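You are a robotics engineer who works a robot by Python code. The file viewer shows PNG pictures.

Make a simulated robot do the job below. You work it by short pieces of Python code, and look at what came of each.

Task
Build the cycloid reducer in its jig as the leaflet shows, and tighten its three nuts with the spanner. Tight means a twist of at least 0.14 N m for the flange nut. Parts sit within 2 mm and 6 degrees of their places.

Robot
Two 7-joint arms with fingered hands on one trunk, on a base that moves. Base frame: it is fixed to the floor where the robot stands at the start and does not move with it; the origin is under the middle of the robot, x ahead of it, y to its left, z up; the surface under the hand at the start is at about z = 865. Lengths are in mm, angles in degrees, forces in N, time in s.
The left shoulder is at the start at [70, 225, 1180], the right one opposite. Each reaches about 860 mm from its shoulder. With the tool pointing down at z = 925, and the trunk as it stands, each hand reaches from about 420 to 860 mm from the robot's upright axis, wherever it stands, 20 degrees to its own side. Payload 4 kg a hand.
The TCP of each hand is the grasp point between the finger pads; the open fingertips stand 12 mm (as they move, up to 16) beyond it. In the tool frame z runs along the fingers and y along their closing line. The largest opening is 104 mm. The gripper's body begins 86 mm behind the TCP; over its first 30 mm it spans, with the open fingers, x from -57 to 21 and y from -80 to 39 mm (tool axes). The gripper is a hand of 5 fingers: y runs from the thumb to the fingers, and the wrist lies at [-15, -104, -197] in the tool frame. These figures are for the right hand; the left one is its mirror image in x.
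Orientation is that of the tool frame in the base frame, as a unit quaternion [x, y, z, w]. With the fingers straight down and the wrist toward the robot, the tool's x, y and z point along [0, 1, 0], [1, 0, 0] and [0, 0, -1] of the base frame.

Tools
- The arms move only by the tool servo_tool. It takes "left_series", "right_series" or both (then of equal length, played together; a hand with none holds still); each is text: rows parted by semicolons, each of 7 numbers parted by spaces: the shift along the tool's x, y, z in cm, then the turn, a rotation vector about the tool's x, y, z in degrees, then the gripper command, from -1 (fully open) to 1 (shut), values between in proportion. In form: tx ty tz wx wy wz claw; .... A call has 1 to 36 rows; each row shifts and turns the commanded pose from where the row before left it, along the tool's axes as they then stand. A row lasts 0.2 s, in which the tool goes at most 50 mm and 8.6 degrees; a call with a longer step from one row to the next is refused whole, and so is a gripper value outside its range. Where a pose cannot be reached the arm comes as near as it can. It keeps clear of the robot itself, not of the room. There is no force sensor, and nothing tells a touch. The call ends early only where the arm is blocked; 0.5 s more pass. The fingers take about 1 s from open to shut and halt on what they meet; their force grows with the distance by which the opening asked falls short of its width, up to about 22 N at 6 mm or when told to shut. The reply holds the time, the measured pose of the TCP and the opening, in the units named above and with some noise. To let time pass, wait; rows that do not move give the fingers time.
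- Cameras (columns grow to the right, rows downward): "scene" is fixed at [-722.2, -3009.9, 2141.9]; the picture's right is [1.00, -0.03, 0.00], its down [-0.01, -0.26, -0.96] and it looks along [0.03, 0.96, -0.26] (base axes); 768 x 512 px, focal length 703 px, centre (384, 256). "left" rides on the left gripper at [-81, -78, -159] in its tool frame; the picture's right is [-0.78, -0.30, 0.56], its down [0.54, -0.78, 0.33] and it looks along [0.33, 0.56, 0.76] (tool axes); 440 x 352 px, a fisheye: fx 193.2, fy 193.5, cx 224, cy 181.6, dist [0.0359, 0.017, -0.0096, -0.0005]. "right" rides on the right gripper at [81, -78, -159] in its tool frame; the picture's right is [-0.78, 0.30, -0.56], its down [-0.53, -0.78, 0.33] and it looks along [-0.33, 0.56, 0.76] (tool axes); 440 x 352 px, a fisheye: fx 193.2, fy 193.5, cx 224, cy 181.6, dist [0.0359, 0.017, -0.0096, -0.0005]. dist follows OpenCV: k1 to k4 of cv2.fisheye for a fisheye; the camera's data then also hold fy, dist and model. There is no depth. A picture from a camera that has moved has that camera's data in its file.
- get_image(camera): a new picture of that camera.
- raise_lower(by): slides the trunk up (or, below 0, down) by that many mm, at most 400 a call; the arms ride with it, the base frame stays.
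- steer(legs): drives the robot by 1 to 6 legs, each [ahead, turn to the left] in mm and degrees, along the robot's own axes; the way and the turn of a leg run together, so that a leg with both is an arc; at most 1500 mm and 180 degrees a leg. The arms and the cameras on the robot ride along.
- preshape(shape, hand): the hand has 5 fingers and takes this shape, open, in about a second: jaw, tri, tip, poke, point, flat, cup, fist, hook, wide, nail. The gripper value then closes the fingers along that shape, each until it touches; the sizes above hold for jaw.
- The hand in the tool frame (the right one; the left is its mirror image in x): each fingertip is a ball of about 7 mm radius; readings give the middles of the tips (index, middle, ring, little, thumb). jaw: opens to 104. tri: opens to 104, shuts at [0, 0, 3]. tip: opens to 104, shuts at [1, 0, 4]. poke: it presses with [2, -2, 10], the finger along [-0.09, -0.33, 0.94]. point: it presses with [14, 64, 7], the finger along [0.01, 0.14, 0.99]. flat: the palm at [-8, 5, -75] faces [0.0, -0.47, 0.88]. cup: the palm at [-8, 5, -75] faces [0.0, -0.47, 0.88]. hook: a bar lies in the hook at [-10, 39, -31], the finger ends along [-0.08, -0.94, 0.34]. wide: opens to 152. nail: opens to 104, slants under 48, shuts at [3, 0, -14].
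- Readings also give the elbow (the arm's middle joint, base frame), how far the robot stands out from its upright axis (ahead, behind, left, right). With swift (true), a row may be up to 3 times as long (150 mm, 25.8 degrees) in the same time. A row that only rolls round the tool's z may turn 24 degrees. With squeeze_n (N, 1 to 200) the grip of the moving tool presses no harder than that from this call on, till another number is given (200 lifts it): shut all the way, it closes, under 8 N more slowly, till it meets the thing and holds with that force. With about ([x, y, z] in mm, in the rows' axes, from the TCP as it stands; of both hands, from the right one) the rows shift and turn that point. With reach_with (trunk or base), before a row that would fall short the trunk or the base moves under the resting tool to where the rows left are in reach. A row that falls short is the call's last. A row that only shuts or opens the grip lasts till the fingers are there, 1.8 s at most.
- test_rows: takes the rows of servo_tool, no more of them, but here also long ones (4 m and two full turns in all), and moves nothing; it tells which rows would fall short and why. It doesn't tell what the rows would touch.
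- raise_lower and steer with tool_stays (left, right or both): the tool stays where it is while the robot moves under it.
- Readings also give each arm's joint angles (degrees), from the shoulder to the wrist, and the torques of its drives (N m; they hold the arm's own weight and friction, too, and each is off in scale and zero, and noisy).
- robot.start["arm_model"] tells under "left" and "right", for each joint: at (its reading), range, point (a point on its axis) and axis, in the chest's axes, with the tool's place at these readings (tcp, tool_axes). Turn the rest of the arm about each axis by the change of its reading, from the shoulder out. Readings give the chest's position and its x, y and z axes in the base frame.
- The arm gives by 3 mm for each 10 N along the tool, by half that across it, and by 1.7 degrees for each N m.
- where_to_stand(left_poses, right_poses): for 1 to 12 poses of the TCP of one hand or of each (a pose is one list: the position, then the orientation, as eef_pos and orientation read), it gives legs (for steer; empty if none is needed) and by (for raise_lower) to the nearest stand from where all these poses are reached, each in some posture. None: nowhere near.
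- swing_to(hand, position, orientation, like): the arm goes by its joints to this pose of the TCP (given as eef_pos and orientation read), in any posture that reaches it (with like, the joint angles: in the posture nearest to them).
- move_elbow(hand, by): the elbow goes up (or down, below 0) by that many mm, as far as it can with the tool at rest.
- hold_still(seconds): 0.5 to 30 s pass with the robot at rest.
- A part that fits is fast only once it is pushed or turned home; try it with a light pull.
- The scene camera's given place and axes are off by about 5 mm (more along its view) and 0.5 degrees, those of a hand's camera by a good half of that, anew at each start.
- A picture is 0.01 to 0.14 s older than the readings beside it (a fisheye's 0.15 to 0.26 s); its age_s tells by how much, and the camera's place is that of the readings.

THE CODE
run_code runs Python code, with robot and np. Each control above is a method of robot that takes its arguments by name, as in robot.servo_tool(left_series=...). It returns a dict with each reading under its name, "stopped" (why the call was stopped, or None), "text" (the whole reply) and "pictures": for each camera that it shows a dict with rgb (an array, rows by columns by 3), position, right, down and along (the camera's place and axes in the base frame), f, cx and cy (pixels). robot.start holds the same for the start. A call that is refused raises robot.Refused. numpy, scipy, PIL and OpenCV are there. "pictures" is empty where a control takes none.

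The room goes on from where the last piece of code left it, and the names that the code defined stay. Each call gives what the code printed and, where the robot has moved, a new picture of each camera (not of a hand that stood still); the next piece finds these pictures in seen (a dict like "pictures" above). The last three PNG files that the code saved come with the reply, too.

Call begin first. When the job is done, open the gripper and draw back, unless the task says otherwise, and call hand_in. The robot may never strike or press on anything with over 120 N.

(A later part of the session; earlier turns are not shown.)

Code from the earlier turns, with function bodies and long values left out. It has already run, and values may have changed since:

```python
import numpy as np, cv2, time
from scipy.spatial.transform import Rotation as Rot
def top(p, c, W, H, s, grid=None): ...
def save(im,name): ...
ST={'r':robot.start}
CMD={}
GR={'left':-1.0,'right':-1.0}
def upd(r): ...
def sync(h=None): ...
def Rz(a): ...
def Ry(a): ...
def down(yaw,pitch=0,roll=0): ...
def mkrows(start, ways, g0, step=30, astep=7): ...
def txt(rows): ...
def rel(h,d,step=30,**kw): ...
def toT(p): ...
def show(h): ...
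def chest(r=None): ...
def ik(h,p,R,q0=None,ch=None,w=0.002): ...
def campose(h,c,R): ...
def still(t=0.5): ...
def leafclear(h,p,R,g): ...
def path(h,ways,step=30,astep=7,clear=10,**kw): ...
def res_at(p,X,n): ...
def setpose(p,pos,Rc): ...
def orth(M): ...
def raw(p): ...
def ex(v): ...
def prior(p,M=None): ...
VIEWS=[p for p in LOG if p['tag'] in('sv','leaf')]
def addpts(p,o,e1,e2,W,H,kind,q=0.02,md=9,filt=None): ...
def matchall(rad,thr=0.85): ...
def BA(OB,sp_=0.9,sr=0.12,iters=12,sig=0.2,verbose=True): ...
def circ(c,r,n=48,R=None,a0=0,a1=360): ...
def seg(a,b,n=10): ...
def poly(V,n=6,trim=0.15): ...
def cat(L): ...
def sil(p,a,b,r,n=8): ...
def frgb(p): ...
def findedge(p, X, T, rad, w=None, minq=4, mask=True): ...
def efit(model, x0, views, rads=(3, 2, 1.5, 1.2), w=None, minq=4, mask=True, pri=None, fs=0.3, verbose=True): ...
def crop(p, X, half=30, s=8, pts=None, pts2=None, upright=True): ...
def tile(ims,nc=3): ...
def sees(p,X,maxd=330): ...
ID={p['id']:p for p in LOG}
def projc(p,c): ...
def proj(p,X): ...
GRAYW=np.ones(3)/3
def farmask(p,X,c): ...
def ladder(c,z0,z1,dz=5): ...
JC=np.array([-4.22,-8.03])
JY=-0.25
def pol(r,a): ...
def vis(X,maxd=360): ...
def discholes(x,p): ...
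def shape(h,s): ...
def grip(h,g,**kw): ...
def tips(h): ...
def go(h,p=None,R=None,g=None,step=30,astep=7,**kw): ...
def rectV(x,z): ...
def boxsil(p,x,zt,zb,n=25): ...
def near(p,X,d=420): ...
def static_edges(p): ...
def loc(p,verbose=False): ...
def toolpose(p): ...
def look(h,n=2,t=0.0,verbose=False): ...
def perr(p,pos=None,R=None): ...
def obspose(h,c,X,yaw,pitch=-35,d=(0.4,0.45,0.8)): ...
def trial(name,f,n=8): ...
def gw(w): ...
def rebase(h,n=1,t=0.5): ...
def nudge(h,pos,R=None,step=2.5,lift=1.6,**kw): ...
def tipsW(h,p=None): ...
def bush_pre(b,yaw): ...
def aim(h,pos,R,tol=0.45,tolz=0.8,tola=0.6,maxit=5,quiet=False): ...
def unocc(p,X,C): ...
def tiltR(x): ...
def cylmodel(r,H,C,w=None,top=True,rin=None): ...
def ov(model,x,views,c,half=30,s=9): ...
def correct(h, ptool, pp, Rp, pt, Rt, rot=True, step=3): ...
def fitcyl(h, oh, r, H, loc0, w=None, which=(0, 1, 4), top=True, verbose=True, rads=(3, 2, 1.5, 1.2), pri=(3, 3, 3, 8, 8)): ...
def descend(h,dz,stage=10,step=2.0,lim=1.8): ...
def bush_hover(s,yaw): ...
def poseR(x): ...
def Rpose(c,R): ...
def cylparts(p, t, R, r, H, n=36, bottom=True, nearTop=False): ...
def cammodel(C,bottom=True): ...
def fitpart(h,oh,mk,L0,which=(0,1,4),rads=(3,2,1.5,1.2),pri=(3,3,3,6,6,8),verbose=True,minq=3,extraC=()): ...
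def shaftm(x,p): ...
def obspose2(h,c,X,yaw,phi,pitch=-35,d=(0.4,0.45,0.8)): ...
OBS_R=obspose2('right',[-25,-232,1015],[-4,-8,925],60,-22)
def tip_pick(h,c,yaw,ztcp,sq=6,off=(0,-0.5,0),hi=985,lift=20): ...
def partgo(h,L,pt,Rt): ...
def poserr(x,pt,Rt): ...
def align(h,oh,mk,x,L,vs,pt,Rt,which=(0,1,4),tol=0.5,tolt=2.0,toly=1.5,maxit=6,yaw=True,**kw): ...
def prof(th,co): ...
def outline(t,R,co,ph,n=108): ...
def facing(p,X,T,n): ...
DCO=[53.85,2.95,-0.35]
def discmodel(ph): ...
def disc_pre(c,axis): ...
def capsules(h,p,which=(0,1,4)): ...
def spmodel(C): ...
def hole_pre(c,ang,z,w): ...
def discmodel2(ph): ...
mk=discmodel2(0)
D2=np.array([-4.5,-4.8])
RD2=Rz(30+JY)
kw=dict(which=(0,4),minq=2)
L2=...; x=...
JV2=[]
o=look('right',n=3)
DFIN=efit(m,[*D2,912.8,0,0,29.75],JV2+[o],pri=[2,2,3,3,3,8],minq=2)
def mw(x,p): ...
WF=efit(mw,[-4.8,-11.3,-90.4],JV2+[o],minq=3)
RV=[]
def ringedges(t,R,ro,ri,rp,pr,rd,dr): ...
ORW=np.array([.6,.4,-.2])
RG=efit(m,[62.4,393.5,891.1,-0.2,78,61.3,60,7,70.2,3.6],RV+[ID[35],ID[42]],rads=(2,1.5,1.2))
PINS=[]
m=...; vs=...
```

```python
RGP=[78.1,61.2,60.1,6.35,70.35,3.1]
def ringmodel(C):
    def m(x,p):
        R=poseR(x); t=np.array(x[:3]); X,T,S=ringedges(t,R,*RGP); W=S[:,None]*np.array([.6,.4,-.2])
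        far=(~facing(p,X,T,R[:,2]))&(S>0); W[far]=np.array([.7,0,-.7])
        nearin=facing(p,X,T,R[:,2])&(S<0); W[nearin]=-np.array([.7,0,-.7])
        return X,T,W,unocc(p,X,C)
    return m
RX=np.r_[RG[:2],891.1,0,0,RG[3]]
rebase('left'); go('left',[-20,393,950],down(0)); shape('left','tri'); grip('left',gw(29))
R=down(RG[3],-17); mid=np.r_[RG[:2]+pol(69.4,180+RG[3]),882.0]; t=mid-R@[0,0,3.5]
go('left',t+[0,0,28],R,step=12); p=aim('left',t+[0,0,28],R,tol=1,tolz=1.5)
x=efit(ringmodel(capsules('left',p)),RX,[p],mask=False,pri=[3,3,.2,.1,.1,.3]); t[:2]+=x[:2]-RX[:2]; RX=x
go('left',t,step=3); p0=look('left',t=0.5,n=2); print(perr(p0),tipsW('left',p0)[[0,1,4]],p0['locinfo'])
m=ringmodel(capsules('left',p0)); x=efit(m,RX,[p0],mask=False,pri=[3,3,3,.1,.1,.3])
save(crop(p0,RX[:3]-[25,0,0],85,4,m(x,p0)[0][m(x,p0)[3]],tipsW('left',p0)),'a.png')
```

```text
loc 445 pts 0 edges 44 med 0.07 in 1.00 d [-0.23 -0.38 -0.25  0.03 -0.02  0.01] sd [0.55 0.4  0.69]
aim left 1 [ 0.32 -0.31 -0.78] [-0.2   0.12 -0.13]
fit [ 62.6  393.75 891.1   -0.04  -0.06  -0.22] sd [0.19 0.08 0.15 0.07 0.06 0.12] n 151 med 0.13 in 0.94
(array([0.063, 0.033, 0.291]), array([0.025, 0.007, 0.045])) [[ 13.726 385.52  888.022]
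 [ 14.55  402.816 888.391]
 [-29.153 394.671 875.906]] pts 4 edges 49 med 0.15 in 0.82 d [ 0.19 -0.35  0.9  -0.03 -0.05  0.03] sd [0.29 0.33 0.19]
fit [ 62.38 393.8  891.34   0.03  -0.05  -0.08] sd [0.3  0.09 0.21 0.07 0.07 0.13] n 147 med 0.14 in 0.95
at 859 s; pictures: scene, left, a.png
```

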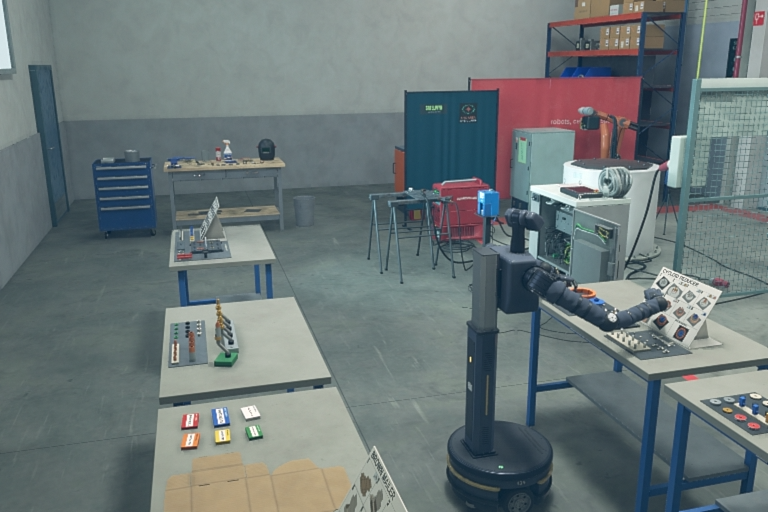

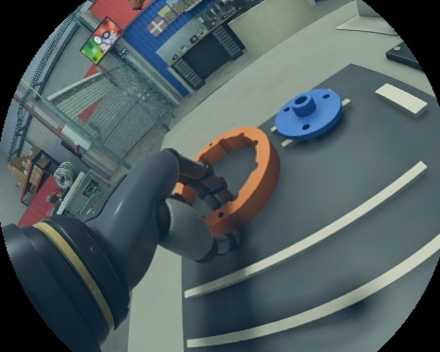

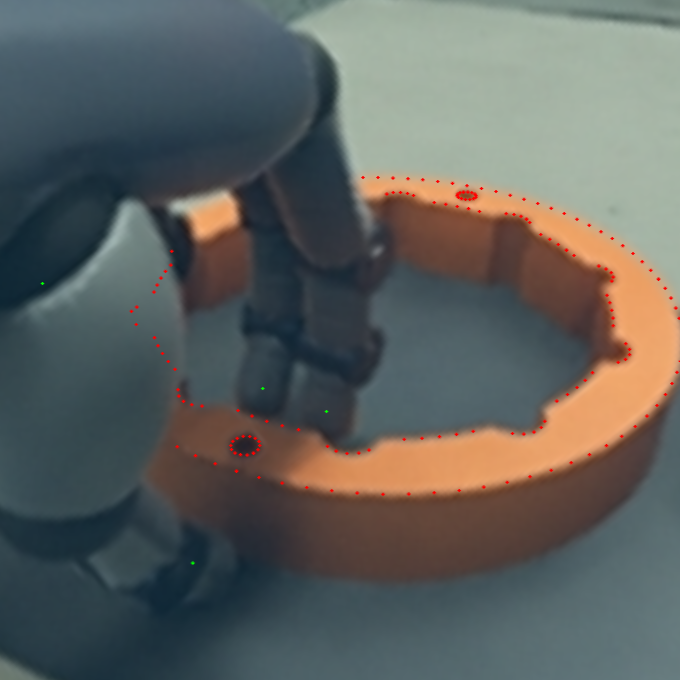

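```python
rel('left',[0,0,-1.3]); grip('left',1,squeeze_n=7); still(); print(ST['r']['left_opening'],tips('left')[[0,1,4]].tolist(),ST['r']['left_joint torques'])
grip('left',1,squeeze_n=200); still(); print(ST['r']['left_opening'],tips('left')[[0,1,4]].tolist(),ST['r']['left_joint torques'])
for i in range(6):
    if i in(1,2,3,4): rel('left',[0,0,2.5],step=1.5)
    if i==5: still(4)
    p=look('left',t=0.5,n=2); m=ringmodel(capsules('left',p)); x=efit(m,x+[0,0,1.5*(0<i<5),0,0,0],[p],rads=(4,3,2,1.2),mask=False,pri=[3,3,3,3,3,3])
    print(p['tool'][0],perr(p)[1],ST['r']['left_opening'],tips('left')[[0,1,4]].tolist(),ST['r']['left_joint torques'])
    if ST['r']['left_opening']<8 or abs(x[4])>5: break
save(crop(p,RX[:3]-[15,0,0],90,4,m(x,p)[0][m(x,p)[3]],tipsW('left',p)),'a.png')
```

```text
12.9 [[-8.1, 12.8, 4.7], [7.3, 13.1, 4.5], [0.2, -15.7, 2.8]] [12.11, 10.49, 4.02, 2.19, -0.2, 0.64, -0.06]
10.4 [[-7.7, 11.4, 4.5], [7.3, 13.1, 4.5], [0.2, -13.1, 1.6]] [12.22, 11.01, 4.68, 1.97, -0.34, 0.85, -0.02]
fit [ 62.19 393.47 891.39   0.13  -0.05  -0.06] sd [0.43 0.1  0.3  0.11 0.1  0.17] n 148 med 0.13 in 0.94
[ -7.383 394.215 883.425] [0.067 0.096 0.077] 10.4 [[-7.7, 11.4, 4.5], [7.3, 13.1, 4.5], [0.2, -13.1, 1.6]] [12.39, 10.93, 4.46, 1.77, -0.36, 0.78, -0.06]
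fit [ 62.46 393.68 892.07   0.16   0.57  -0.04] sd [0.42 0.1  0.3  0.11 0.1  0.15] n 147 med 0.13 in 0.97
[ -6.81  394.675 884.739] [-0.     0.21  -0.055] 10.0 [[-7.4, 11.5, 4.2], [7.3, 13.1, 4.5], [1.0, -13.8, 1.5]] [13.73, 11.26, 5.52, 2.04, -0.44, 1.04, -0.03]
fit [ 62.8  393.53 893.62   0.18   1.63   0.18] sd [0.46 0.1  0.33 0.11 0.1  0.17] n 143 med 0.12 in 0.95
[ -6.377 394.359 887.79 ] [-0.012  0.259  0.071] 10.0 [[-9.5, 12.2, 3.3], [10.4, 11.8, 4.0], [1.0, -13.8, 1.5]] [13.73, 10.61, 5.61, 2.01, -0.46, 1.13, 0.0]
fit [ 63.72 393.55 894.27   0.09   2.37  -0.67] sd [0.38 0.1  0.27 0.1  0.09 0.15] n 147 med 0.12 in 0.94
[ -6.36  394.936 890.06 ] [ 0.032  0.335 -0.004] 10.0 [[-9.5, 12.2, 3.3], [9.7, 13.1, 3.9], [1.0, -13.8, 1.5]] [13.66, 11.14, 5.43, 2.12, -0.48, 1.22, -0.02]
fit [ 64.63 393.76 895.44   0.14   3.27  -0.87] sd [0.39 0.1  0.28 0.1  0.09 0.15] n 143 med 0.13 in 0.97
[ -5.569 395.368 892.218] [ 0.063  0.377 -0.014] 9.4 [[-11.1, 11.6, 4.7], [9.7, 13.1, 3.9], [1.0, -13.8, 1.5]] [14.17, 10.87, 5.85, 2.0, -0.53, 1.19, 0.1]
fit [ 63.03 392.72 895.81   0.16   3.21  -1.37] sd [0.43 0.1  0.31 0.1  0.1  0.16] n 148 med 0.14 in 0.95
[ -6.459 394.89  892.462] [ 0.092  0.343 -0.025] 9.5 [[-8.6, 10.6, 4.9], [9.7, 13.1, 3.9], [-0.1, -14.3, 3.2]] [13.9, 11.16, 5.64, 1.93, -0.48, 1.18, 0.04]
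at 872 s; pictures: scene, left, a.png
```

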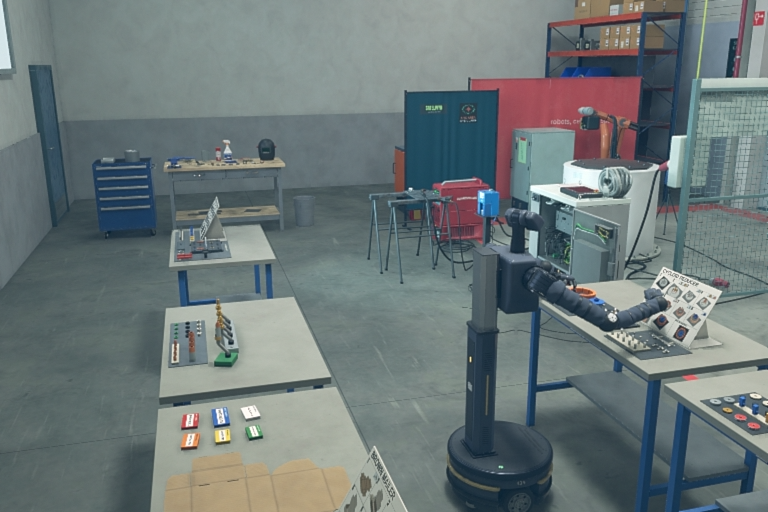

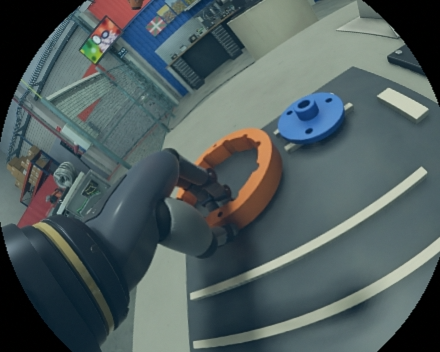

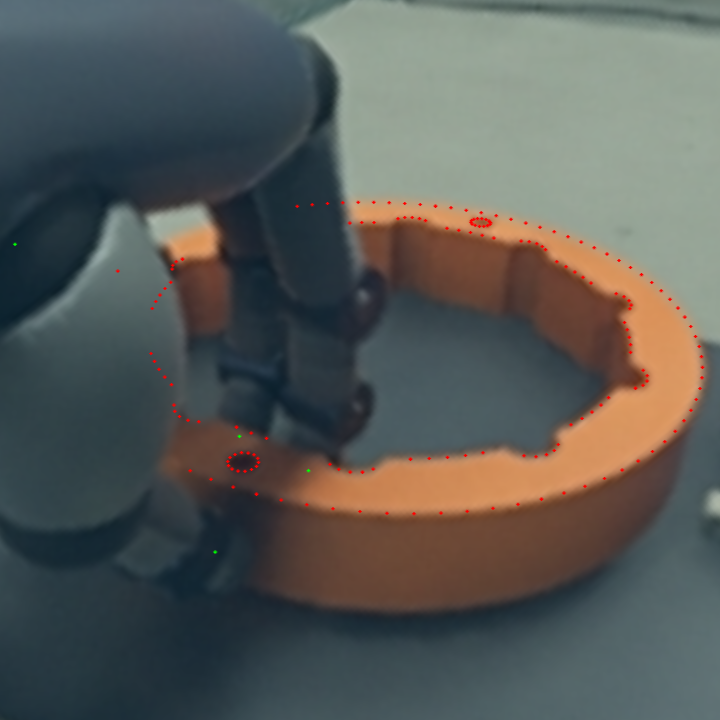

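```python
for i in range(3):
    go('left',None,Ry(-2.0)@CMD['left'][1],astep=1)
    p=look('left',t=0.5,n=2); m=ringmodel(capsules('left',p)); x=efit(m,x+[0,0,0.5,0,-0.5,0],[p],rads=(4,3,2,1.2),mask=False,pri=[3,3,3,3,3,3])
    print('far edge up %.1f'%(x[2]-891.3-78*np.sin(np.radians(x[4]))),p['tool'][0],perr(p)[1],ST['r']['left_opening'],tips('left')[[0,1,4]].tolist(),ST['r']['left_joint torques'])
    if ST['r']['left_opening']<6: break
save(crop(p,RX[:3]-[15,0,0],90,4,m(x,p)[0][m(x,p)[3]],tipsW('left',p)),'a.png')
```

```text
fit [ 63.82 386.98 894.83   0.61   2.73  -4.28] sd [0.33 0.09 0.22 0.1  0.08 0.15] n 152 med 0.15 in 0.94
far edge up -0.2 [ -6.219 394.879 892.149] [-0.071  0.392 -0.057] 9.1 [[-11.1, 11.7, 4.4], [5.8, 12.4, 4.3], [-1.5, -15.0, 3.7]] [14.0, 10.85, 5.82, 2.3, -0.51, 1.19, -0.01]
fit [ 62.4  383.29 895.34   2.34   2.17  -7.61] sd [0.3  0.09 0.19 0.08 0.08 0.14] n 159 med 0.15 in 0.94
far edge up 1.1 [ -7.066 395.01  891.835] [ 0.236  0.473 -0.045] 9.2 [[-11.1, 11.7, 4.4], [5.0, 13.5, 3.8], [0.4, -14.0, 3.0]] [13.93, 11.14, 6.28, 2.22, -0.55, 1.21, 0.03]
fit [ 62.39 382.97 898.58   2.24   0.75  -7.64] sd [0.33 0.09 0.2  0.09 0.08 0.15] n 158 med 0.16 in 0.92
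far edge up 6.3 [ -6.99  394.828 893.378] [0.176 0.689 0.033] 9.1 [[-11.1, 11.7, 4.4], [4.9, 12.9, 3.9], [-1.3, -15.1, 3.2]] [13.37, 11.73, 6.26, 2.14, -0.68, 0.99, 0.12]
at 876 s; pictures: scene, left, a.png
```

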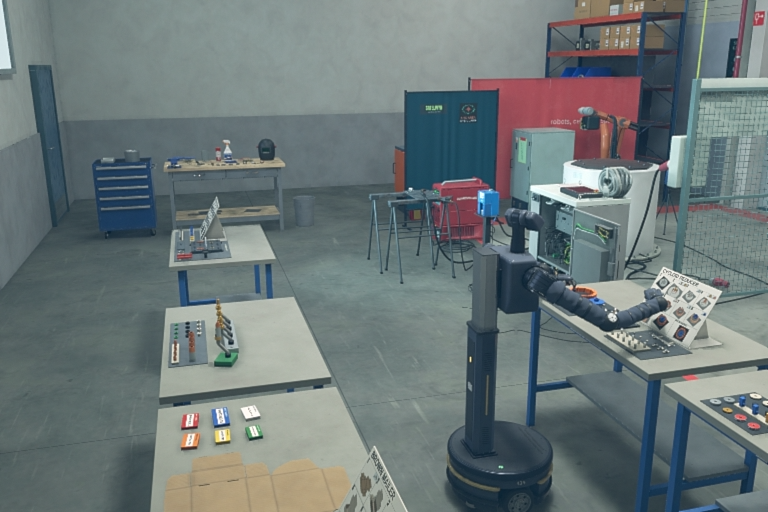

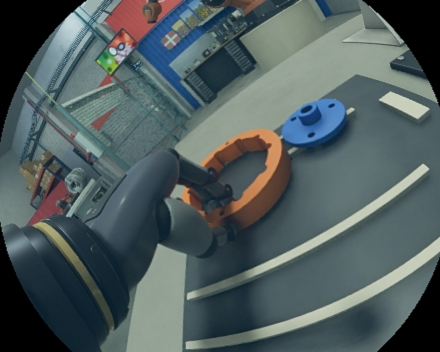

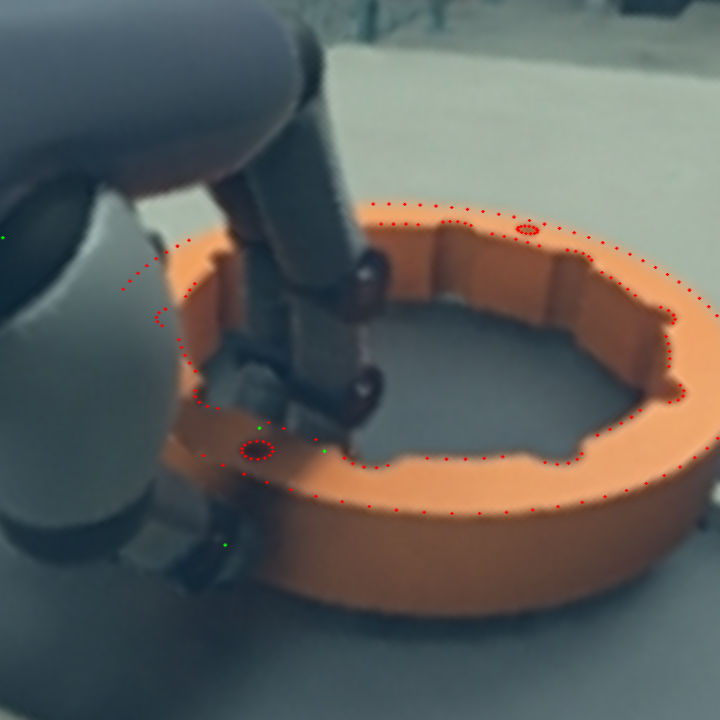

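```python
a,R=p['tool']; L1=(R.T@(x[:3]-a),R.T@poseR(x))
def lrep(L): return np.round(Rpose(L[0],down(0,-23)@L[1]),2)
rel('left',[0,3,20],step=2)
for i in range(4):
    if i: still(3)
    x,L1,vs,m=fitpart('left',None,ringmodel,L1,rads=(5,3,2,1.2),verbose=False); print(np.round(x,2),lrep(L1),'in %.2f'%np.mean(abs(efit.r)<0.5),ST['r']['left_opening'],tips('left')[[0,1,4]].tolist(),ST['r']['left_joint torques'])
save(tile(ov(m,x,vs,x[:3]-[15,0,0],90,4)),'a.png')
```

```text
[ 52.86 383.98 919.4   11.47   6.1   -1.81] [-13.63  56.63  19.65  11.44   6.22  -1.5 ] in 0.72 10.5 [[-7.0, 10.8, 4.0], [8.9, 13.7, 4.0], [1.3, -15.2, 2.8]] [13.0, 11.99, 5.65, 2.33, -0.61, 1.09, 0.04]
[ 60.53 377.6  911.51  15.19   3.13 -11.6 ] [-20.55  60.87  30.28  15.17   3.3  -11.35] in 0.91 9.5 [[-7.5, 10.6, 4.6], [6.7, 12.8, 3.8], [1.1, -14.7, 3.0]] [12.94, 10.88, 5.62, 3.12, -0.45, 1.51, 0.12]
[ 61.94 377.09 911.19  15.51   2.76  -9.27] [-20.62  61.83  30.74  15.48   2.91  -8.98] in 0.96 9.5 [[-9.4, 11.1, 3.9], [5.4, 12.0, 4.2], [-2.2, -15.6, 3.1]] [13.32, 11.82, 5.98, 2.53, -0.55, 1.19, 0.04]
[ 59.25 377.35 909.59  14.56   7.89  -6.43] [-20.62  59.12  30.87  14.57   8.07  -6.06] in 0.68 10.7 [[-10.1, 13.6, 5.7], [10.6, 12.3, 4.1], [0.4, -13.4, 1.2]] [13.53, 11.78, 5.87, 2.07, -0.62, 1.08, 0.02]
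at 890 s; pictures: scene, left, a.png
```

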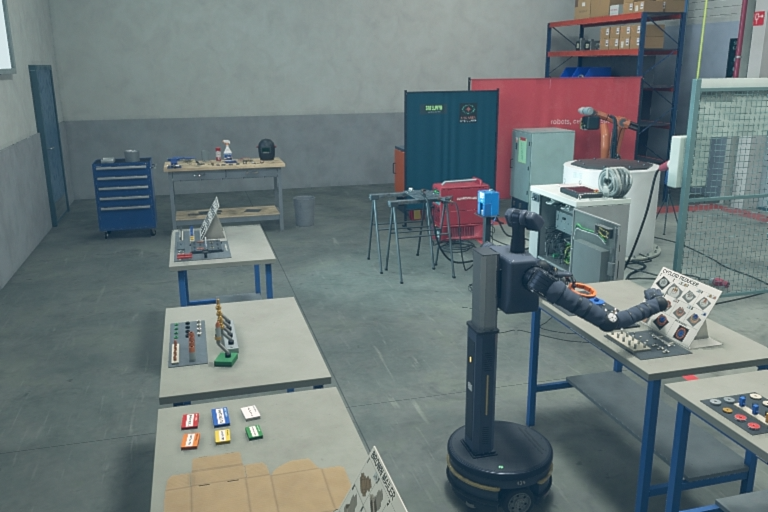

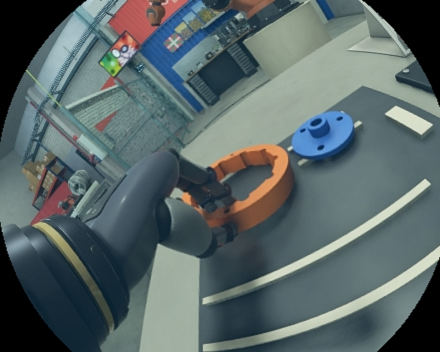

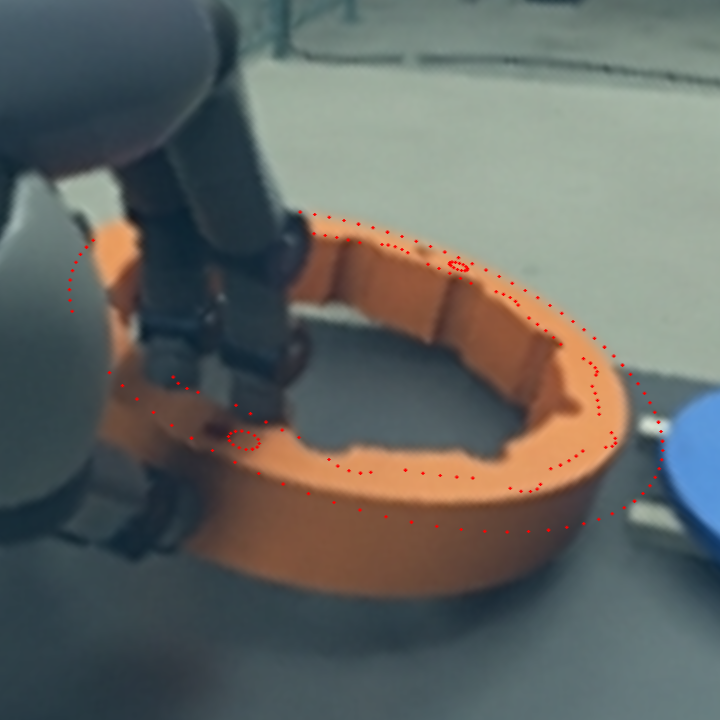

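```python
print(CMD['left'][0])
go('left',[-7.4,396,884.5],down(-0.3,-17),step=2,astep=1); still()
grip('left',gw(29)); still(); p=rebase('left',n=2)
rel('left',[0,0,35],step=5); go('left',[20,440,960],down(0),g=1); p=look('left',t=0.5,n=3)
best=None
for dy in (-12,-4,4,12):
  for da in (-8,0,8):
    x=efit(ringmodel([]),[62,394+dy,891.1,0,0,da],[p],rads=(6,4,2,1.2),pri=[8,8,.2,.1,.1,8],verbose=False); sc=np.sum(abs(efit.r)<0.4)
    if best is None or sc>best[0]: best=(sc,x)
RX=best[1]; print(best); save(tile(ov(ringmodel([]),RX,[p],RX[:3],110,3)),'a.png')
```

```text
[ -7.109 398.41  914.783]
(np.int64(193), array([ 59.617, 384.331, 891.117,   0.001,   0.01 ,  -5.327]))
at 900 s; pictures: scene, left, a.png
```

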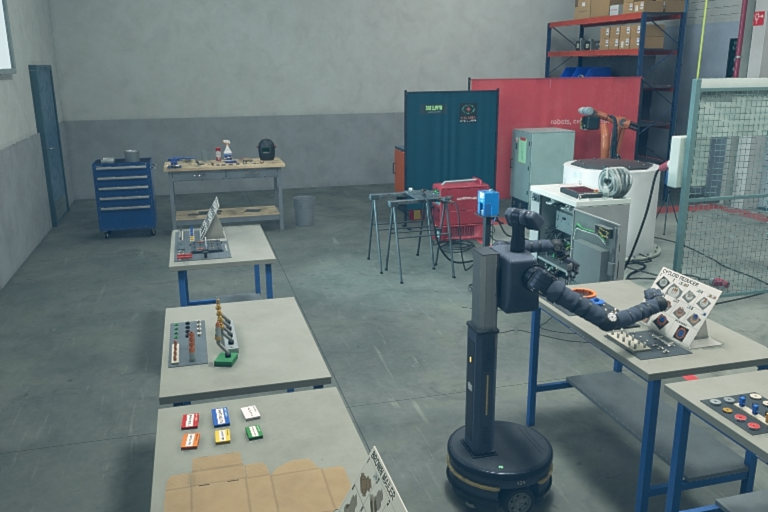

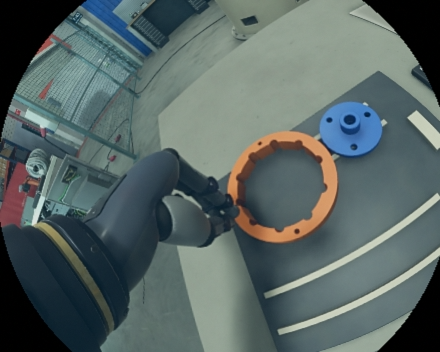

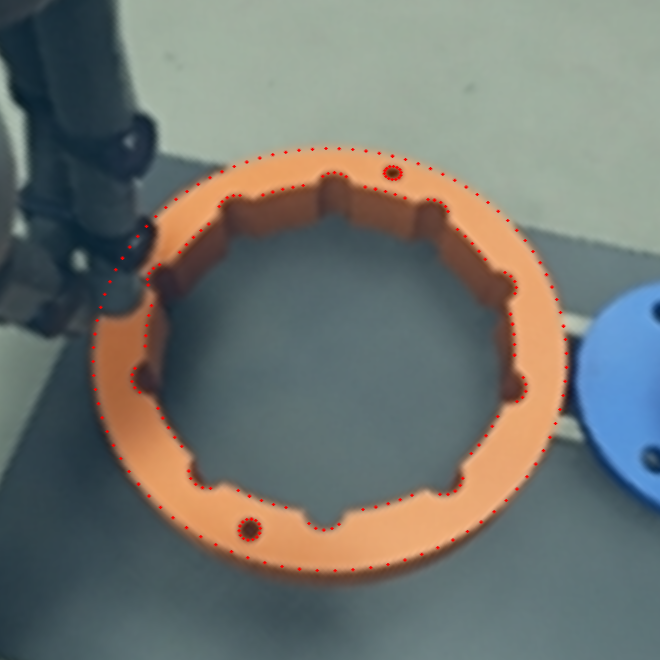

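```python
def ringgrips(c,ang,z):
    # ang: direction of the left hand's wall
    return {'left':(np.r_[np.array(c[:2])+pol(69.4,ang),z],down(ang-180)),'right':(np.r_[np.array(c[:2])+pol(69.4,ang+180),z],down(ang))}
for turn,fw,dz in ((25,80,0),(18,100,0),(18,100,40),(25,100,40)):
    ch=(np.r_[np.array([-590,-1])+pol(fw,turn),1180+dz],Rz(turn)); print('stand',turn,fw,dz)
    for c,ang,z in ((RX,66.7,889),(JC,71.75,950),(JC,71.75,925)):
        G=ringgrips(c,ang,z); print('  ',[ (h,)+ik(h,*G[h],q0=[65,30,-65,80,90,-75,-50],ch=ch) for h in G])
print(ST['r']['stands out'],ST['r']['robot x, y, heading'],chest()[0])
```

```text
stand 25 80 0
   [('left', array([  82.3,   -0. ,  -72.6,    7.2,   99.1,  -98.9, -129.9]), 86.79), ('right', array([ 67.9,  16.9, -72.8,  78.6,  56.3, -60. ,  18.1]), 0.0)]
   [('left', array([ 83.5, -19.6, -81.8,  33.2, 114.7, -85. , -82.5]), 0.02), ('right', array([ -8.4,  73.1,  11.5, 127.7,  86.8, -66.2, -14.2]), 0.0)]
   [('left', array([ 81. , -20.1, -82.1,  31.7, 113. , -83.9, -84.4]), 0.02), ('right', array([-10.2,  71.1,   9.3, 127. ,  83.7, -64.1, -15.8]), 0.0)]
stand 18 100 0
   [('left', array([  82.1,    8.6,  -80.9,    7.2,  108.2, -102.7, -131. ]), 49.2), ('right', array([ 70.8,   7. , -78.2,  74. ,  58. , -57.9,  18.6]), 0.0)]
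   [('left', array([ 80.3,  -0.9, -79.3,  60. , 110.4, -79.9, -68.6]), 0.0), ('right', array([ 54. ,  80. , -58. , 128.1,  88.7, -54.2,  -9.1]), 0.0)]
   [('left', array([ 77.8,  -1.1, -79.7,  59.2, 108.6, -78.8, -70.2]), 0.0), ('right', array([ 50. ,  79.4, -58.6, 127.4,  85.5, -51.1,  -9.7]), 0.0)]
stand 18 100 40
   [('left', array([  78.6,    8.5,  -78. ,    7.2,  105.1,  -99.4, -132.5]), 54.2), ('right', array([ 66.2,   6.1, -77.8,  71.2,  54.6, -55. ,  16.7]), 0.0)]
   [('left', array([ 76.2,  -1.3, -79.9,  58.5, 107.6, -78.1, -71.2]), 0.0), ('right', array([ 47.6,  78.9, -58.9, 126.7,  83.6, -49.4, -10.1]), 0.0)]
   [('left', array([ 73.7,  -1.8, -80.1,  56.9, 105.9, -77.1, -73.1]), 0.0), ('right', array([ 43.8,  77.8, -59.4, 125.4,  80.5, -46.6, -10.6]), 0.0)]
stand 25 100 40
   [('left', array([  79.1,   -0.1,  -77.5,    7.2,  103.4,  -96.7, -131.2]), 75.62), ('right', array([ 61.4,  17.5, -71.3,  81.5,  50.1, -59. ,  19.4]), 0.0)]
   [('left', array([ 78.4, -16.2, -82.8,  41.8, 111.1, -80.3, -79.4]), 0.01), ('right', array([ 48.7,  94.3, -66. , 129.8,  90.2, -38.7, -14.8]), 0.0)]
   [('left', array([ 75.8, -17. , -83.1,  39.7, 109.5, -79.4, -81.5]), 0.01), ('right', array([ 44.1,  92.8, -66.2, 128.4,  86.6, -35.3, -14.4]), 0.0)]
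[752.0, 270.0, 591.0, 432.0] [-59.9, 176.0, 13.1] [-591.979   -2.873 1184.7  ]
at 900 s; pictures: none, as the robot has not moved
```

```python
ch=(np.array([-515,185,1184.]),Rz(0))
for c,ang,z in ((RX,66.7,889),(JC,71.75,950),(JC,71.75,925)):
    G=ringgrips(c,ang,z); print('  ',[ (h,)+ik(h,*G[h],q0=[65,30,-65,80,90,-75,-50],ch=ch) for h in G])
rebase('right'); path('right',[(OBS_R[0]+[-70,-20,40],None),([-90,-200,1030],down(45))],step=25)
rebase('left'); go('left',[-60,260,1030],down(-60))
b=ST['r']['robot x, y, heading']; bp=toT([b[0],b[1],0])[:2]; hd=b[2]-14; d=np.array([-517,185])-bp; th=np.degrees(np.arctan2(d[1],d[0])); print(bp,hd,th,np.linalg.norm(d))
r=upd(robot.steer(legs=[[0,float(th-hd)],[float(np.linalg.norm(d)),0],[0,float(-th)]])); sync(); b=r['robot x, y, heading']; print(toT([b[0],b[1],0])[:2],b[2]-14,chest()[0]); show('left'); show('right')
for h in ('left','right'): p=look(h,t=0.5,verbose=True)
```

```text
[('left', array([  76.7,   33. ,  -79.6,   43.6,  116. ,  -93.1, -104.1]), 0.0), ('right', array([ 69.9,   6.6, -78.6,  76.3,  68.3, -56.6,   0.3]), 0.0)]
   [('left', array([ 78.5,   1.9, -76.5,  60.9, 103. , -72.7, -54.5]), 0.0), ('right', array([ 58.7,  65.8, -57.2, 104.1, 102.4, -67.6, -41. ]), 0.0)]
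   [('left', array([ 75.9,   1.6, -76.8,  60.1, 101.4, -71.5, -56. ]), 0.0), ('right', array([ 54.4,  65. , -55.8, 103.4, 100.5, -65.8, -42.6]), 0.0)]
[-595.81    -5.009] -0.8000000000000007 67.4728440717199 205.7050150080593
[-510.97   185.629] -0.1999999999999993 [-510.121  184.489 1187.5  ]
left pos [  17.   453.7 1027.7] err [0. 0. 0.] [0. 0. 0.] open 0.0 q [75.4, 64.9, -64.5, 100.0, 102.5, -69.6, -27.0] t 914.4
right pos [  -4.9   -5.4 1029.3] err [0. 0. 0.] [0. 0. 0.] open 0.0 q [69.0, 58.3, -56.5, 114.7, 81.9, -71.8, 7.0] t 914.4
loc 466 pts 5 edges 61 med 0.10 in 0.97 d [-0.1  -0.59  0.14  0.05 -0.01  0.01] sd [0.44 0.39 0.42]
loc 467 pts 30 edges 276 med 0.08 in 1.00 d [-0.56  0.02 -0.3   0.05  0.01 -0.08] sd [0.21 0.24 0.18]
at 915 s; pictures: scene, right, left
```

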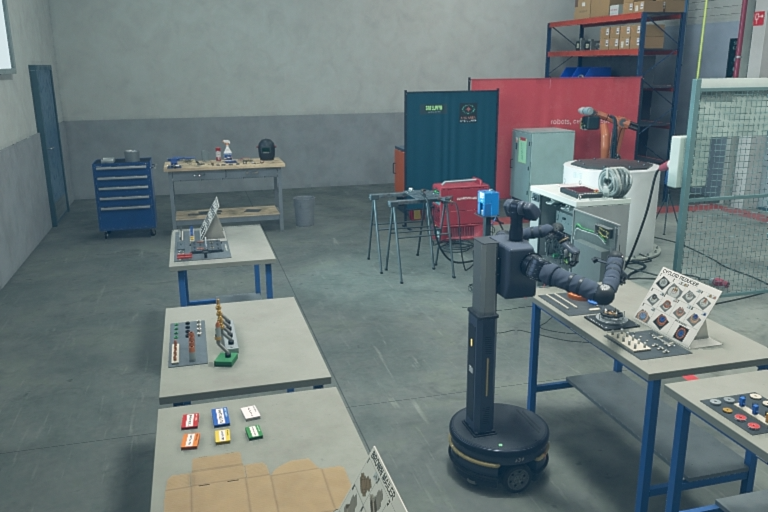

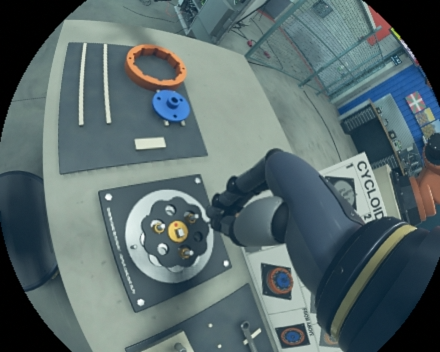

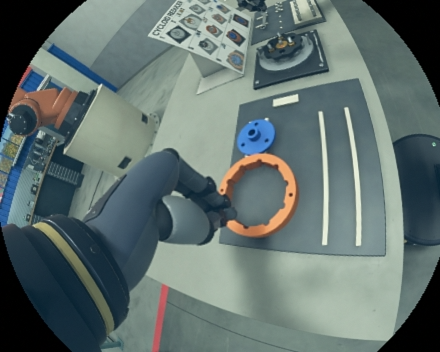

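```python
lib16=r'''
def path2(W,step=10,astep=3,**kw):
    # W: list of {hand:(p,R)} or with 'g'
    rows={'left':[],'right':[]}; cur=dict(CMD); g=dict(GR)
    for w in W:
        st=w.get('step',step); n=1
        for h in rows:
            p1,R1=w.get(h,cur[h]); n=max(n,int(np.ceil(np.linalg.norm(p1-cur[h][0])/st-1e-6)),int(np.ceil(np.degrees(Rot.from_matrix(cur[h][1].T@R1).magnitude())/astep-1e-6)))
        for h in rows:
            p0,Ra=cur[h]; p1,R1=w.get(h,cur[h]); rv=Rot.from_matrix(Ra.T@R1).as_rotvec(); g[h]=w.get('g',g[h])
            for i in range(n):
                Ri=Ra@ex(rv*i/n); rows[h].append(list(Ri.T@(p1-p0)/n/10)+list(np.degrees(rv/n))+[g[h]])
                assert leafclear(h,p0+(p1-p0)*(i+1)/n,Ri,1)>10
            cur[h]=(np.asarray(p1,float),R1)
    for i in range(0,len(rows['left']),36):
        r=upd(robot.servo_tool(left_series=txt(rows['left'][i:i+36]),right_series=txt(rows['right'][i:i+36]),**kw))
        if r.get('stopped'): print(r['text'][:900]); sync(); raise RuntimeError('stopped')
    CMD.update(cur); GR.update(g); return r
def both(d=(0,0,0),D=None,c=None,base=None,**k):
    base=base or CMD; D=np.eye(3) if D is None else D; c=np.zeros(3) if c is None else np.asarray(c,float)
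    return dict({h:(c+D@(base[h][0]-c)+np.asarray(d,float),D@base[h][1]) for h in ('left','right')},**k)
'''
exec(lib16); open('lib2.py','a').write(lib16)
pl=rebase('left',n=2); pr=rebase('right'); RX=efit(ringmodel([]),RX,[pl,pr],pri=[3,3,.2,.1,.1,3])
def ringgrips(c,ang,z,pitch=-10):
    G={}
    for h,a,y in (('left',ang,ang-180),('right',ang+180,ang)):
        R=down(y,pitch); G[h]=(np.r_[np.array(c[:2])+pol(69.4,a),z]-R@[0,0,3.5],R)
    return G
G=ringgrips(RX,RX[5]+72,883.2)
for h in G: shape(h,'tri'); grip(h,gw(28))
hi=both([0,0,75],base=G); print(robot.test_rows(**{h+'_series':txt(mkrows(CMD[h],[hi[h]]+[G[h]],GR[h],1000,1000)[0]) for h in G})['text'])
path2([hi,both([0,0,28],base=G)],step=25,astep=6)
for h in G: p=aim(h,G[h][0]+[0,0,28],G[h][1],tol=0.9,tolz=1.2); show(h)
vs=[look('left',n=2),look('right',n=2)]; C=capsules('left',vs[0])+capsules('right',vs[1])
for p in vs: x=efit(ringmodel(C),RX,[p],mask=False,pri=[3,3,.2,.1,.1,.3]); print(x-RX)
save(tile([crop(p,RX[:3],100,3.2,ringmodel(C)(RX,p)[0],np.vstack([tipsW(q['cam'],q) for q in vs])) for p in vs],2),'a.png')
```

```text
fit [ 59.4  383.58 891.35  -0.1    0.07  -5.26] sd [0.08 0.07 0.08 0.07 0.07 0.15] n 378 med 0.18 in 0.91
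every row is in reach
left fingertips at the last pose, as now bent (base frame): [[481.0, 761.0, 886.0], [498.0, 758.0, 886.0], [520.0, 793.0, 939.0], [531.0, 793.0, 946.0], [496.0, 801.0, 880.0]]
right fingertips at the last pose, as now bent (base frame): [[465.0, 664.0, 886.0], [482.0, 662.0, 888.0], [493.0, 623.0, 941.0], [503.0, 619.0, 947.0], [468.0, 624.0, 882.0]]
loc 470 pts 0 edges 48 med 0.06 in 1.00 d [ 0.04  0.1  -0.1  -0.01 -0.   -0.01] sd [0.64 0.38 0.6 ]
loc 471 pts 0 edges 48 med 0.05 in 1.00 d [ 0.42 -0.57 -0.19 -0.01  0.01 -0.07] sd [0.64 0.38 0.6 ]
loc 472 pts 0 edges 48 med 0.12 in 1.00 d [-0.3  -0.15  0.4   0.01 -0.05 -0.06] sd [0.64 0.38 0.6 ]
aim left 2 [ 0.13 -0.1   0.69] [ 0.19  0.17 -0.15]
left pos [ 86.7 448.6 913.5] err [-0.49  0.76 -1.83] [-0.1   0.15  0.06] open 28.0 q [73.8, 30.2, -63.7, 35.2, 112.1, -104.5, -105.7] t 928.9
aim right 1 [ 0.29 -0.24  0.55] [-0.04  0.02  0.06]
right pos [ 33.2 319.6 916.4] err [1.16 0.53 1.21] [-0.09 -0.09 -0.14] open 29.6 q [64.0, 11.6, -70.3, 85.7, 62.9, -53.8, 0.3] t 930.4
loc 475 pts 0 edges 48 med 0.11 in 1.00 d [-0.26 -0.11  0.34  0.01 -0.05 -0.06] sd [0.64 0.38 0.6 ]
fit [ 59.92 383.68 891.31  -0.09   0.08  -5.5 ] sd [0.08 0.16 0.16 0.07 0.08 0.14] n 136 med 0.16 in 0.97
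[ 0.525  0.102 -0.032  0.009  0.011 -0.234]
fit [ 58.97 384.03 891.21  -0.16   0.14  -5.46] sd [0.1  0.15 0.16 0.07 0.08 0.14] n 136 med 0.17 in 0.90
[-0.429  0.45  -0.136 -0.062  0.075 -0.196]
at 930 s; pictures: scene, right, left, a.png
```

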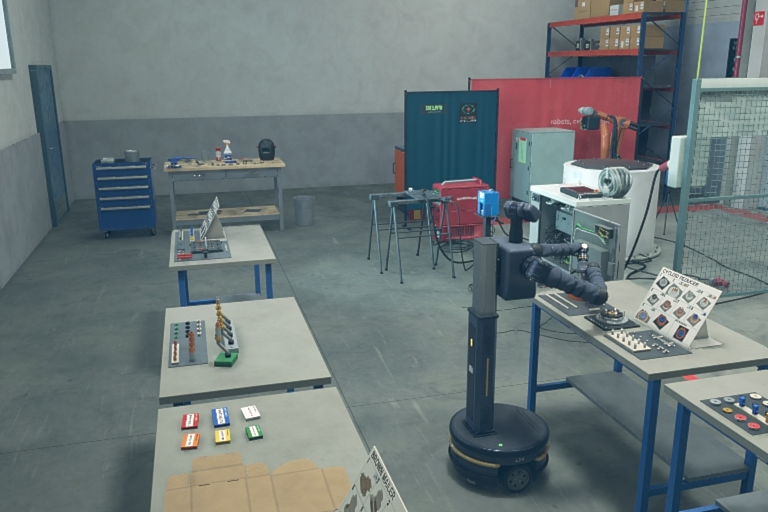

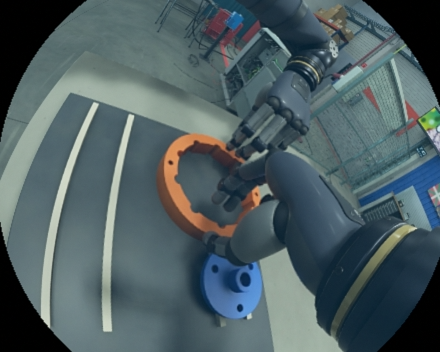

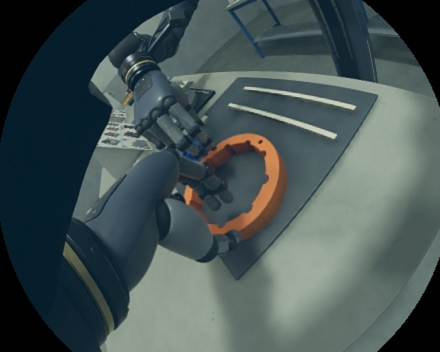

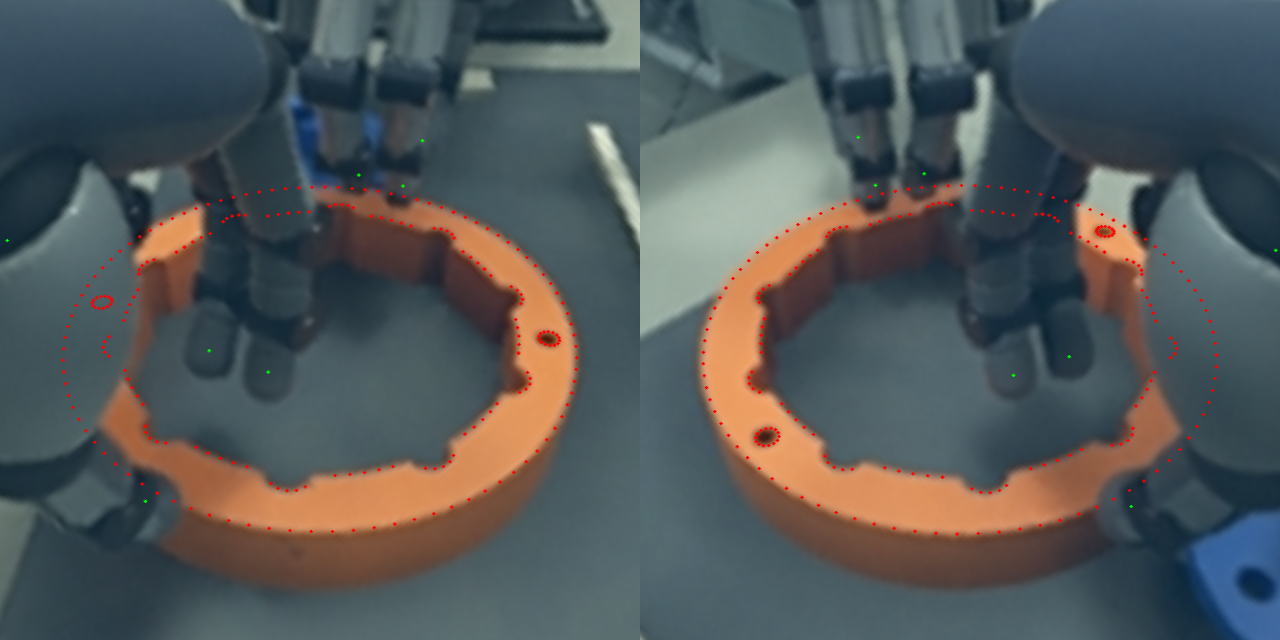

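```python
def fitring(x0,verbose=True,rads=(3,2,1.2),n=2):
    still(); vs=[look('left',n=n),look('right',n=n)]; C=capsules('left',vs[0])+capsules('right',vs[1]); m=ringmodel(C)
    x=efit(m,x0,vs,rads=rads,mask=False,pri=[3,3,3,3,3,3],verbose=verbose); return x,vs,m
path2([both([0,0,0],base={h:(G[h][0],CMD[h][1]) for h in G})],step=3); still()
for h in G: p=rebase(h,t=0); print(h,perr(p,*G[h]))
path2([both([0,0,0],base={h:(G[h][0],CMD[h][1]) for h in G})],step=3); still()
path2([{'g':1.0}],squeeze_n=7); still(); path2([{'g':1.0}],squeeze_n=11); 
x,vs,m=fitring(RX)
for h in G: print(ST['r'][h+'_opening'],tips(h)[[0,1,4]].tolist())
for i in range(3):
    if i<2: path2([both([0,0,7])],step=2)
    else: still(4)
    x,vs,m=fitring(x+[0,0,6.5*(i<2),0,0,0])
    print([(np.round(p['tool'][0][2]-x[2],1),ST['r'][p['cam']+'_opening']) for p in vs])
for h in G: print(tips(h)[[0,1,4]].tolist())
save(tile(ov(m,x,vs,x[:3],100,3),2),'a.png')
```

```text
loc 477 pts 0 edges 48 med 0.04 in 1.00 d [-0.02  0.06 -0.01 -0.   -0.01 -0.01] sd [0.66 0.38 0.56]
left (array([-0.709,  0.823, -1.001]), array([ 0.135,  0.176, -0.088]))
right (array([-0.246, -0.656, -0.084]), array([-0.046,  0.049,  0.08 ]))
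loc 479 pts 0 edges 48 med 0.05 in 1.00 d [-0.34 -0.23  0.58  0.01 -0.04 -0.02] sd [0.66 0.37 0.56]
fit [ 59.38 384.25 891.2   -0.08   0.07  -5.56] sd [0.05 0.06 0.07 0.06 0.08 0.11] n 239 med 0.15 in 0.97
11.9 [[-8.3, 12.7, 3.4], [9.2, 12.9, 3.8], [-0.6, -13.9, 3.0]]
14.3 [[9.0, 15.8, 4.2], [-9.0, 15.4, 3.7], [0.0, -12.6, 2.6]]
loc 481 pts 0 edges 48 med 0.07 in 1.00 d [-0.49 -0.4   0.84  0.02 -0.03  0.01] sd [0.66 0.38 0.57]
fit [ 59.46 384.75 897.07   0.29   0.24  -5.38] sd [0.07 0.07 0.08 0.07 0.1  0.11] n 237 med 0.26 in 0.73
[(np.float64(-3.7), 11.3), (np.float64(-5.1), 14.3)]
loc 483 pts 0 edges 48 med 0.05 in 1.00 d [-0.29 -0.28  0.49  0.01 -0.03 -0.03] sd [0.65 0.37 0.58]
fit [ 59.41 384.19 904.26   0.79  -0.    -5.31] sd [0.05 0.06 0.07 0.06 0.08 0.1 ] n 236 med 0.14 in 0.95
[(np.float64(-3.7), 12.5), (np.float64(-6.0), 14.3)]
loc 485 pts 0 edges 48 med 0.05 in 1.00 d [-0.29 -0.23  0.46  0.01 -0.03 -0.03] sd [0.65 0.37 0.58]
fit [ 59.28 384.28 904.29   0.76   0.06  -5.16] sd [0.05 0.06 0.08 0.06 0.09 0.1 ] n 235 med 0.13 in 0.93
[(np.float64(-3.7), 12.3), (np.float64(-6.0), 14.3)]
[[-9.2, 11.9, 4.1], [9.2, 12.9, 3.8], [-0.6, -13.9, 3.0]]
[[9.0, 15.8, 4.2], [-8.5, 14.2, 4.2], [0.0, -12.6, 2.6]]
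at 946 s; pictures: scene, right, left, a.png
```

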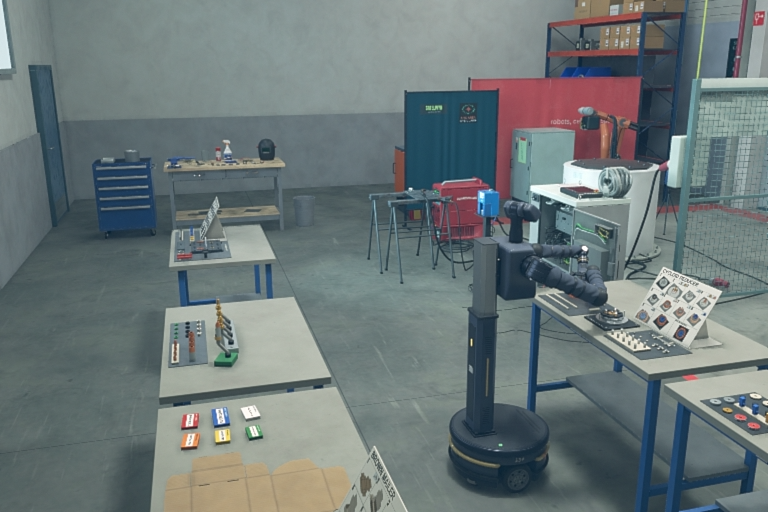

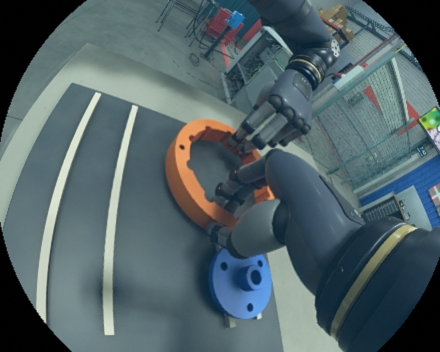

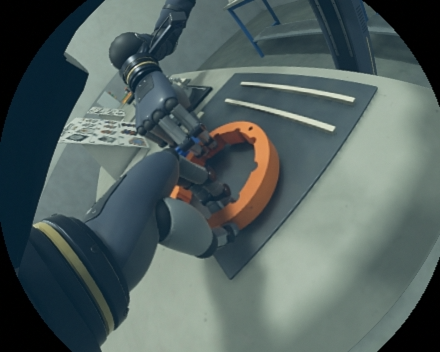

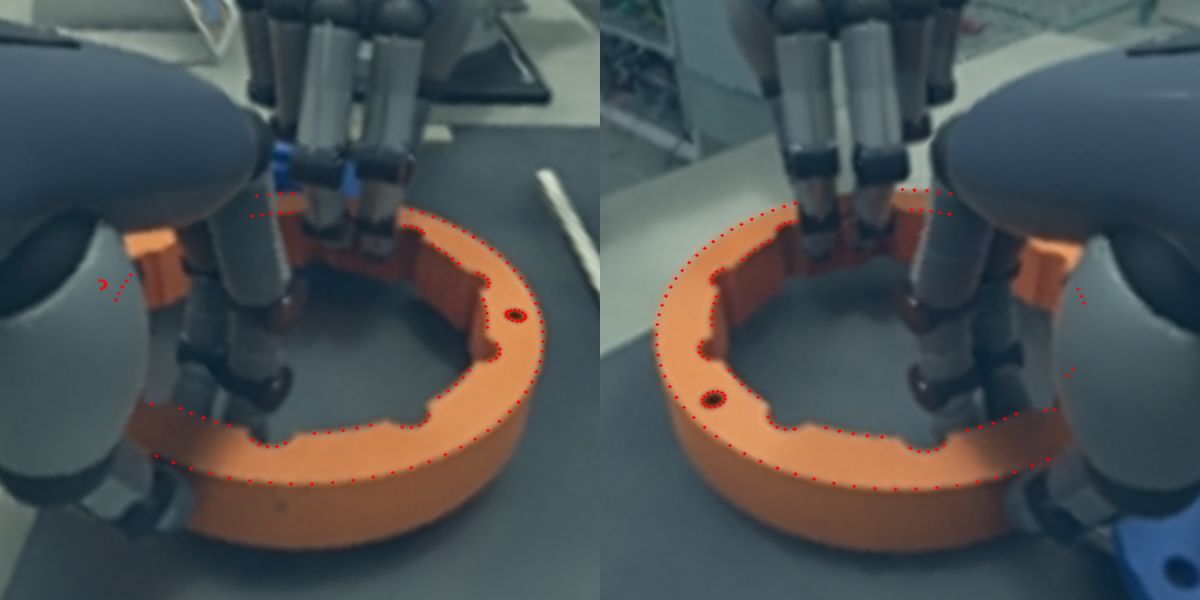

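```python
def ringmove(x,pt,ang,level=True,**k):
    Rt=Rz(ang); D=Rt@poseR(x).T if level else Rz(ang-x[5])
    return both(np.asarray(pt,float)-x[:3],D,x[:3],**k)
w1=both([0,0,25],step=4); w2=ringmove(x,[50,350,968],JY,step=7); w3=ringmove(x,[20,180,968],JY,step=9)
path2([w1,w2,w3]); x,vs,m=fitring(np.r_[20,180,968,0,0,JY],rads=(5,3,2,1.2)); print([(np.round(p['tool'][0][2]-x[2],1),ST['r'][p['cam']+'_opening'],perr(p)[0]) for p in vs])
assert np.mean(abs(efit.r)<0.5)>0.7
path2([ringmove(x,[*JC,966],JY,step=8)]); x,vs,m=fitring(np.r_[JC,966,0,0,JY],rads=(5,3,2,1.2)); print([(np.round(p['tool'][0][2]-x[2],1),ST['r'][p['cam']+'_opening'],perr(p)[0],p['locinfo']) for p in vs])
save(tile(ov(m,x,vs,x[:3]-[0,0,25],105,3),2),'a.png')
```

```text
loc 487 pts 1 edges 79 med 0.15 in 0.91 d [-0.05 -0.34  1.49  0.03  0.    0.02] sd [0.41 0.5  0.29]
fit [ 19.61 179.67 968.45  -0.41   0.44  -1.67] sd [0.05 0.06 0.07 0.06 0.09 0.11] n 236 med 0.16 in 0.95
[(np.float64(-4.5), 12.7, array([ 0.678, -1.455,  0.357])), (np.float64(-4.2), 15.7, array([-1.489, -1.043, -0.932]))]
fit [ -4.69  -8.27 966.35  -0.14  -1.39  -0.82] sd [0.05 0.06 0.08 0.06 0.09 0.11] n 238 med 0.18 in 0.97
[(np.float64(-3.3), 12.8, array([ 0.739, -2.334,  1.267]), 'pts 12 edges 157 med 0.16 in 0.92 d [-0.39 -1.03  0.03 -0.   -0.01 -0.07] sd [0.23 0.18 0.3 ]'), (np.float64(-4.5), 12.0, array([-2.982, -0.331, -0.288]), 'pts 16 edges 206 med 0.12 in 0.95 d [-1.05 -0.01  0.44  0.01  0.03 -0.01] sd [0.16 0.19 0.23]')]
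at 960 s; pictures: scene, right, left, a.png
```

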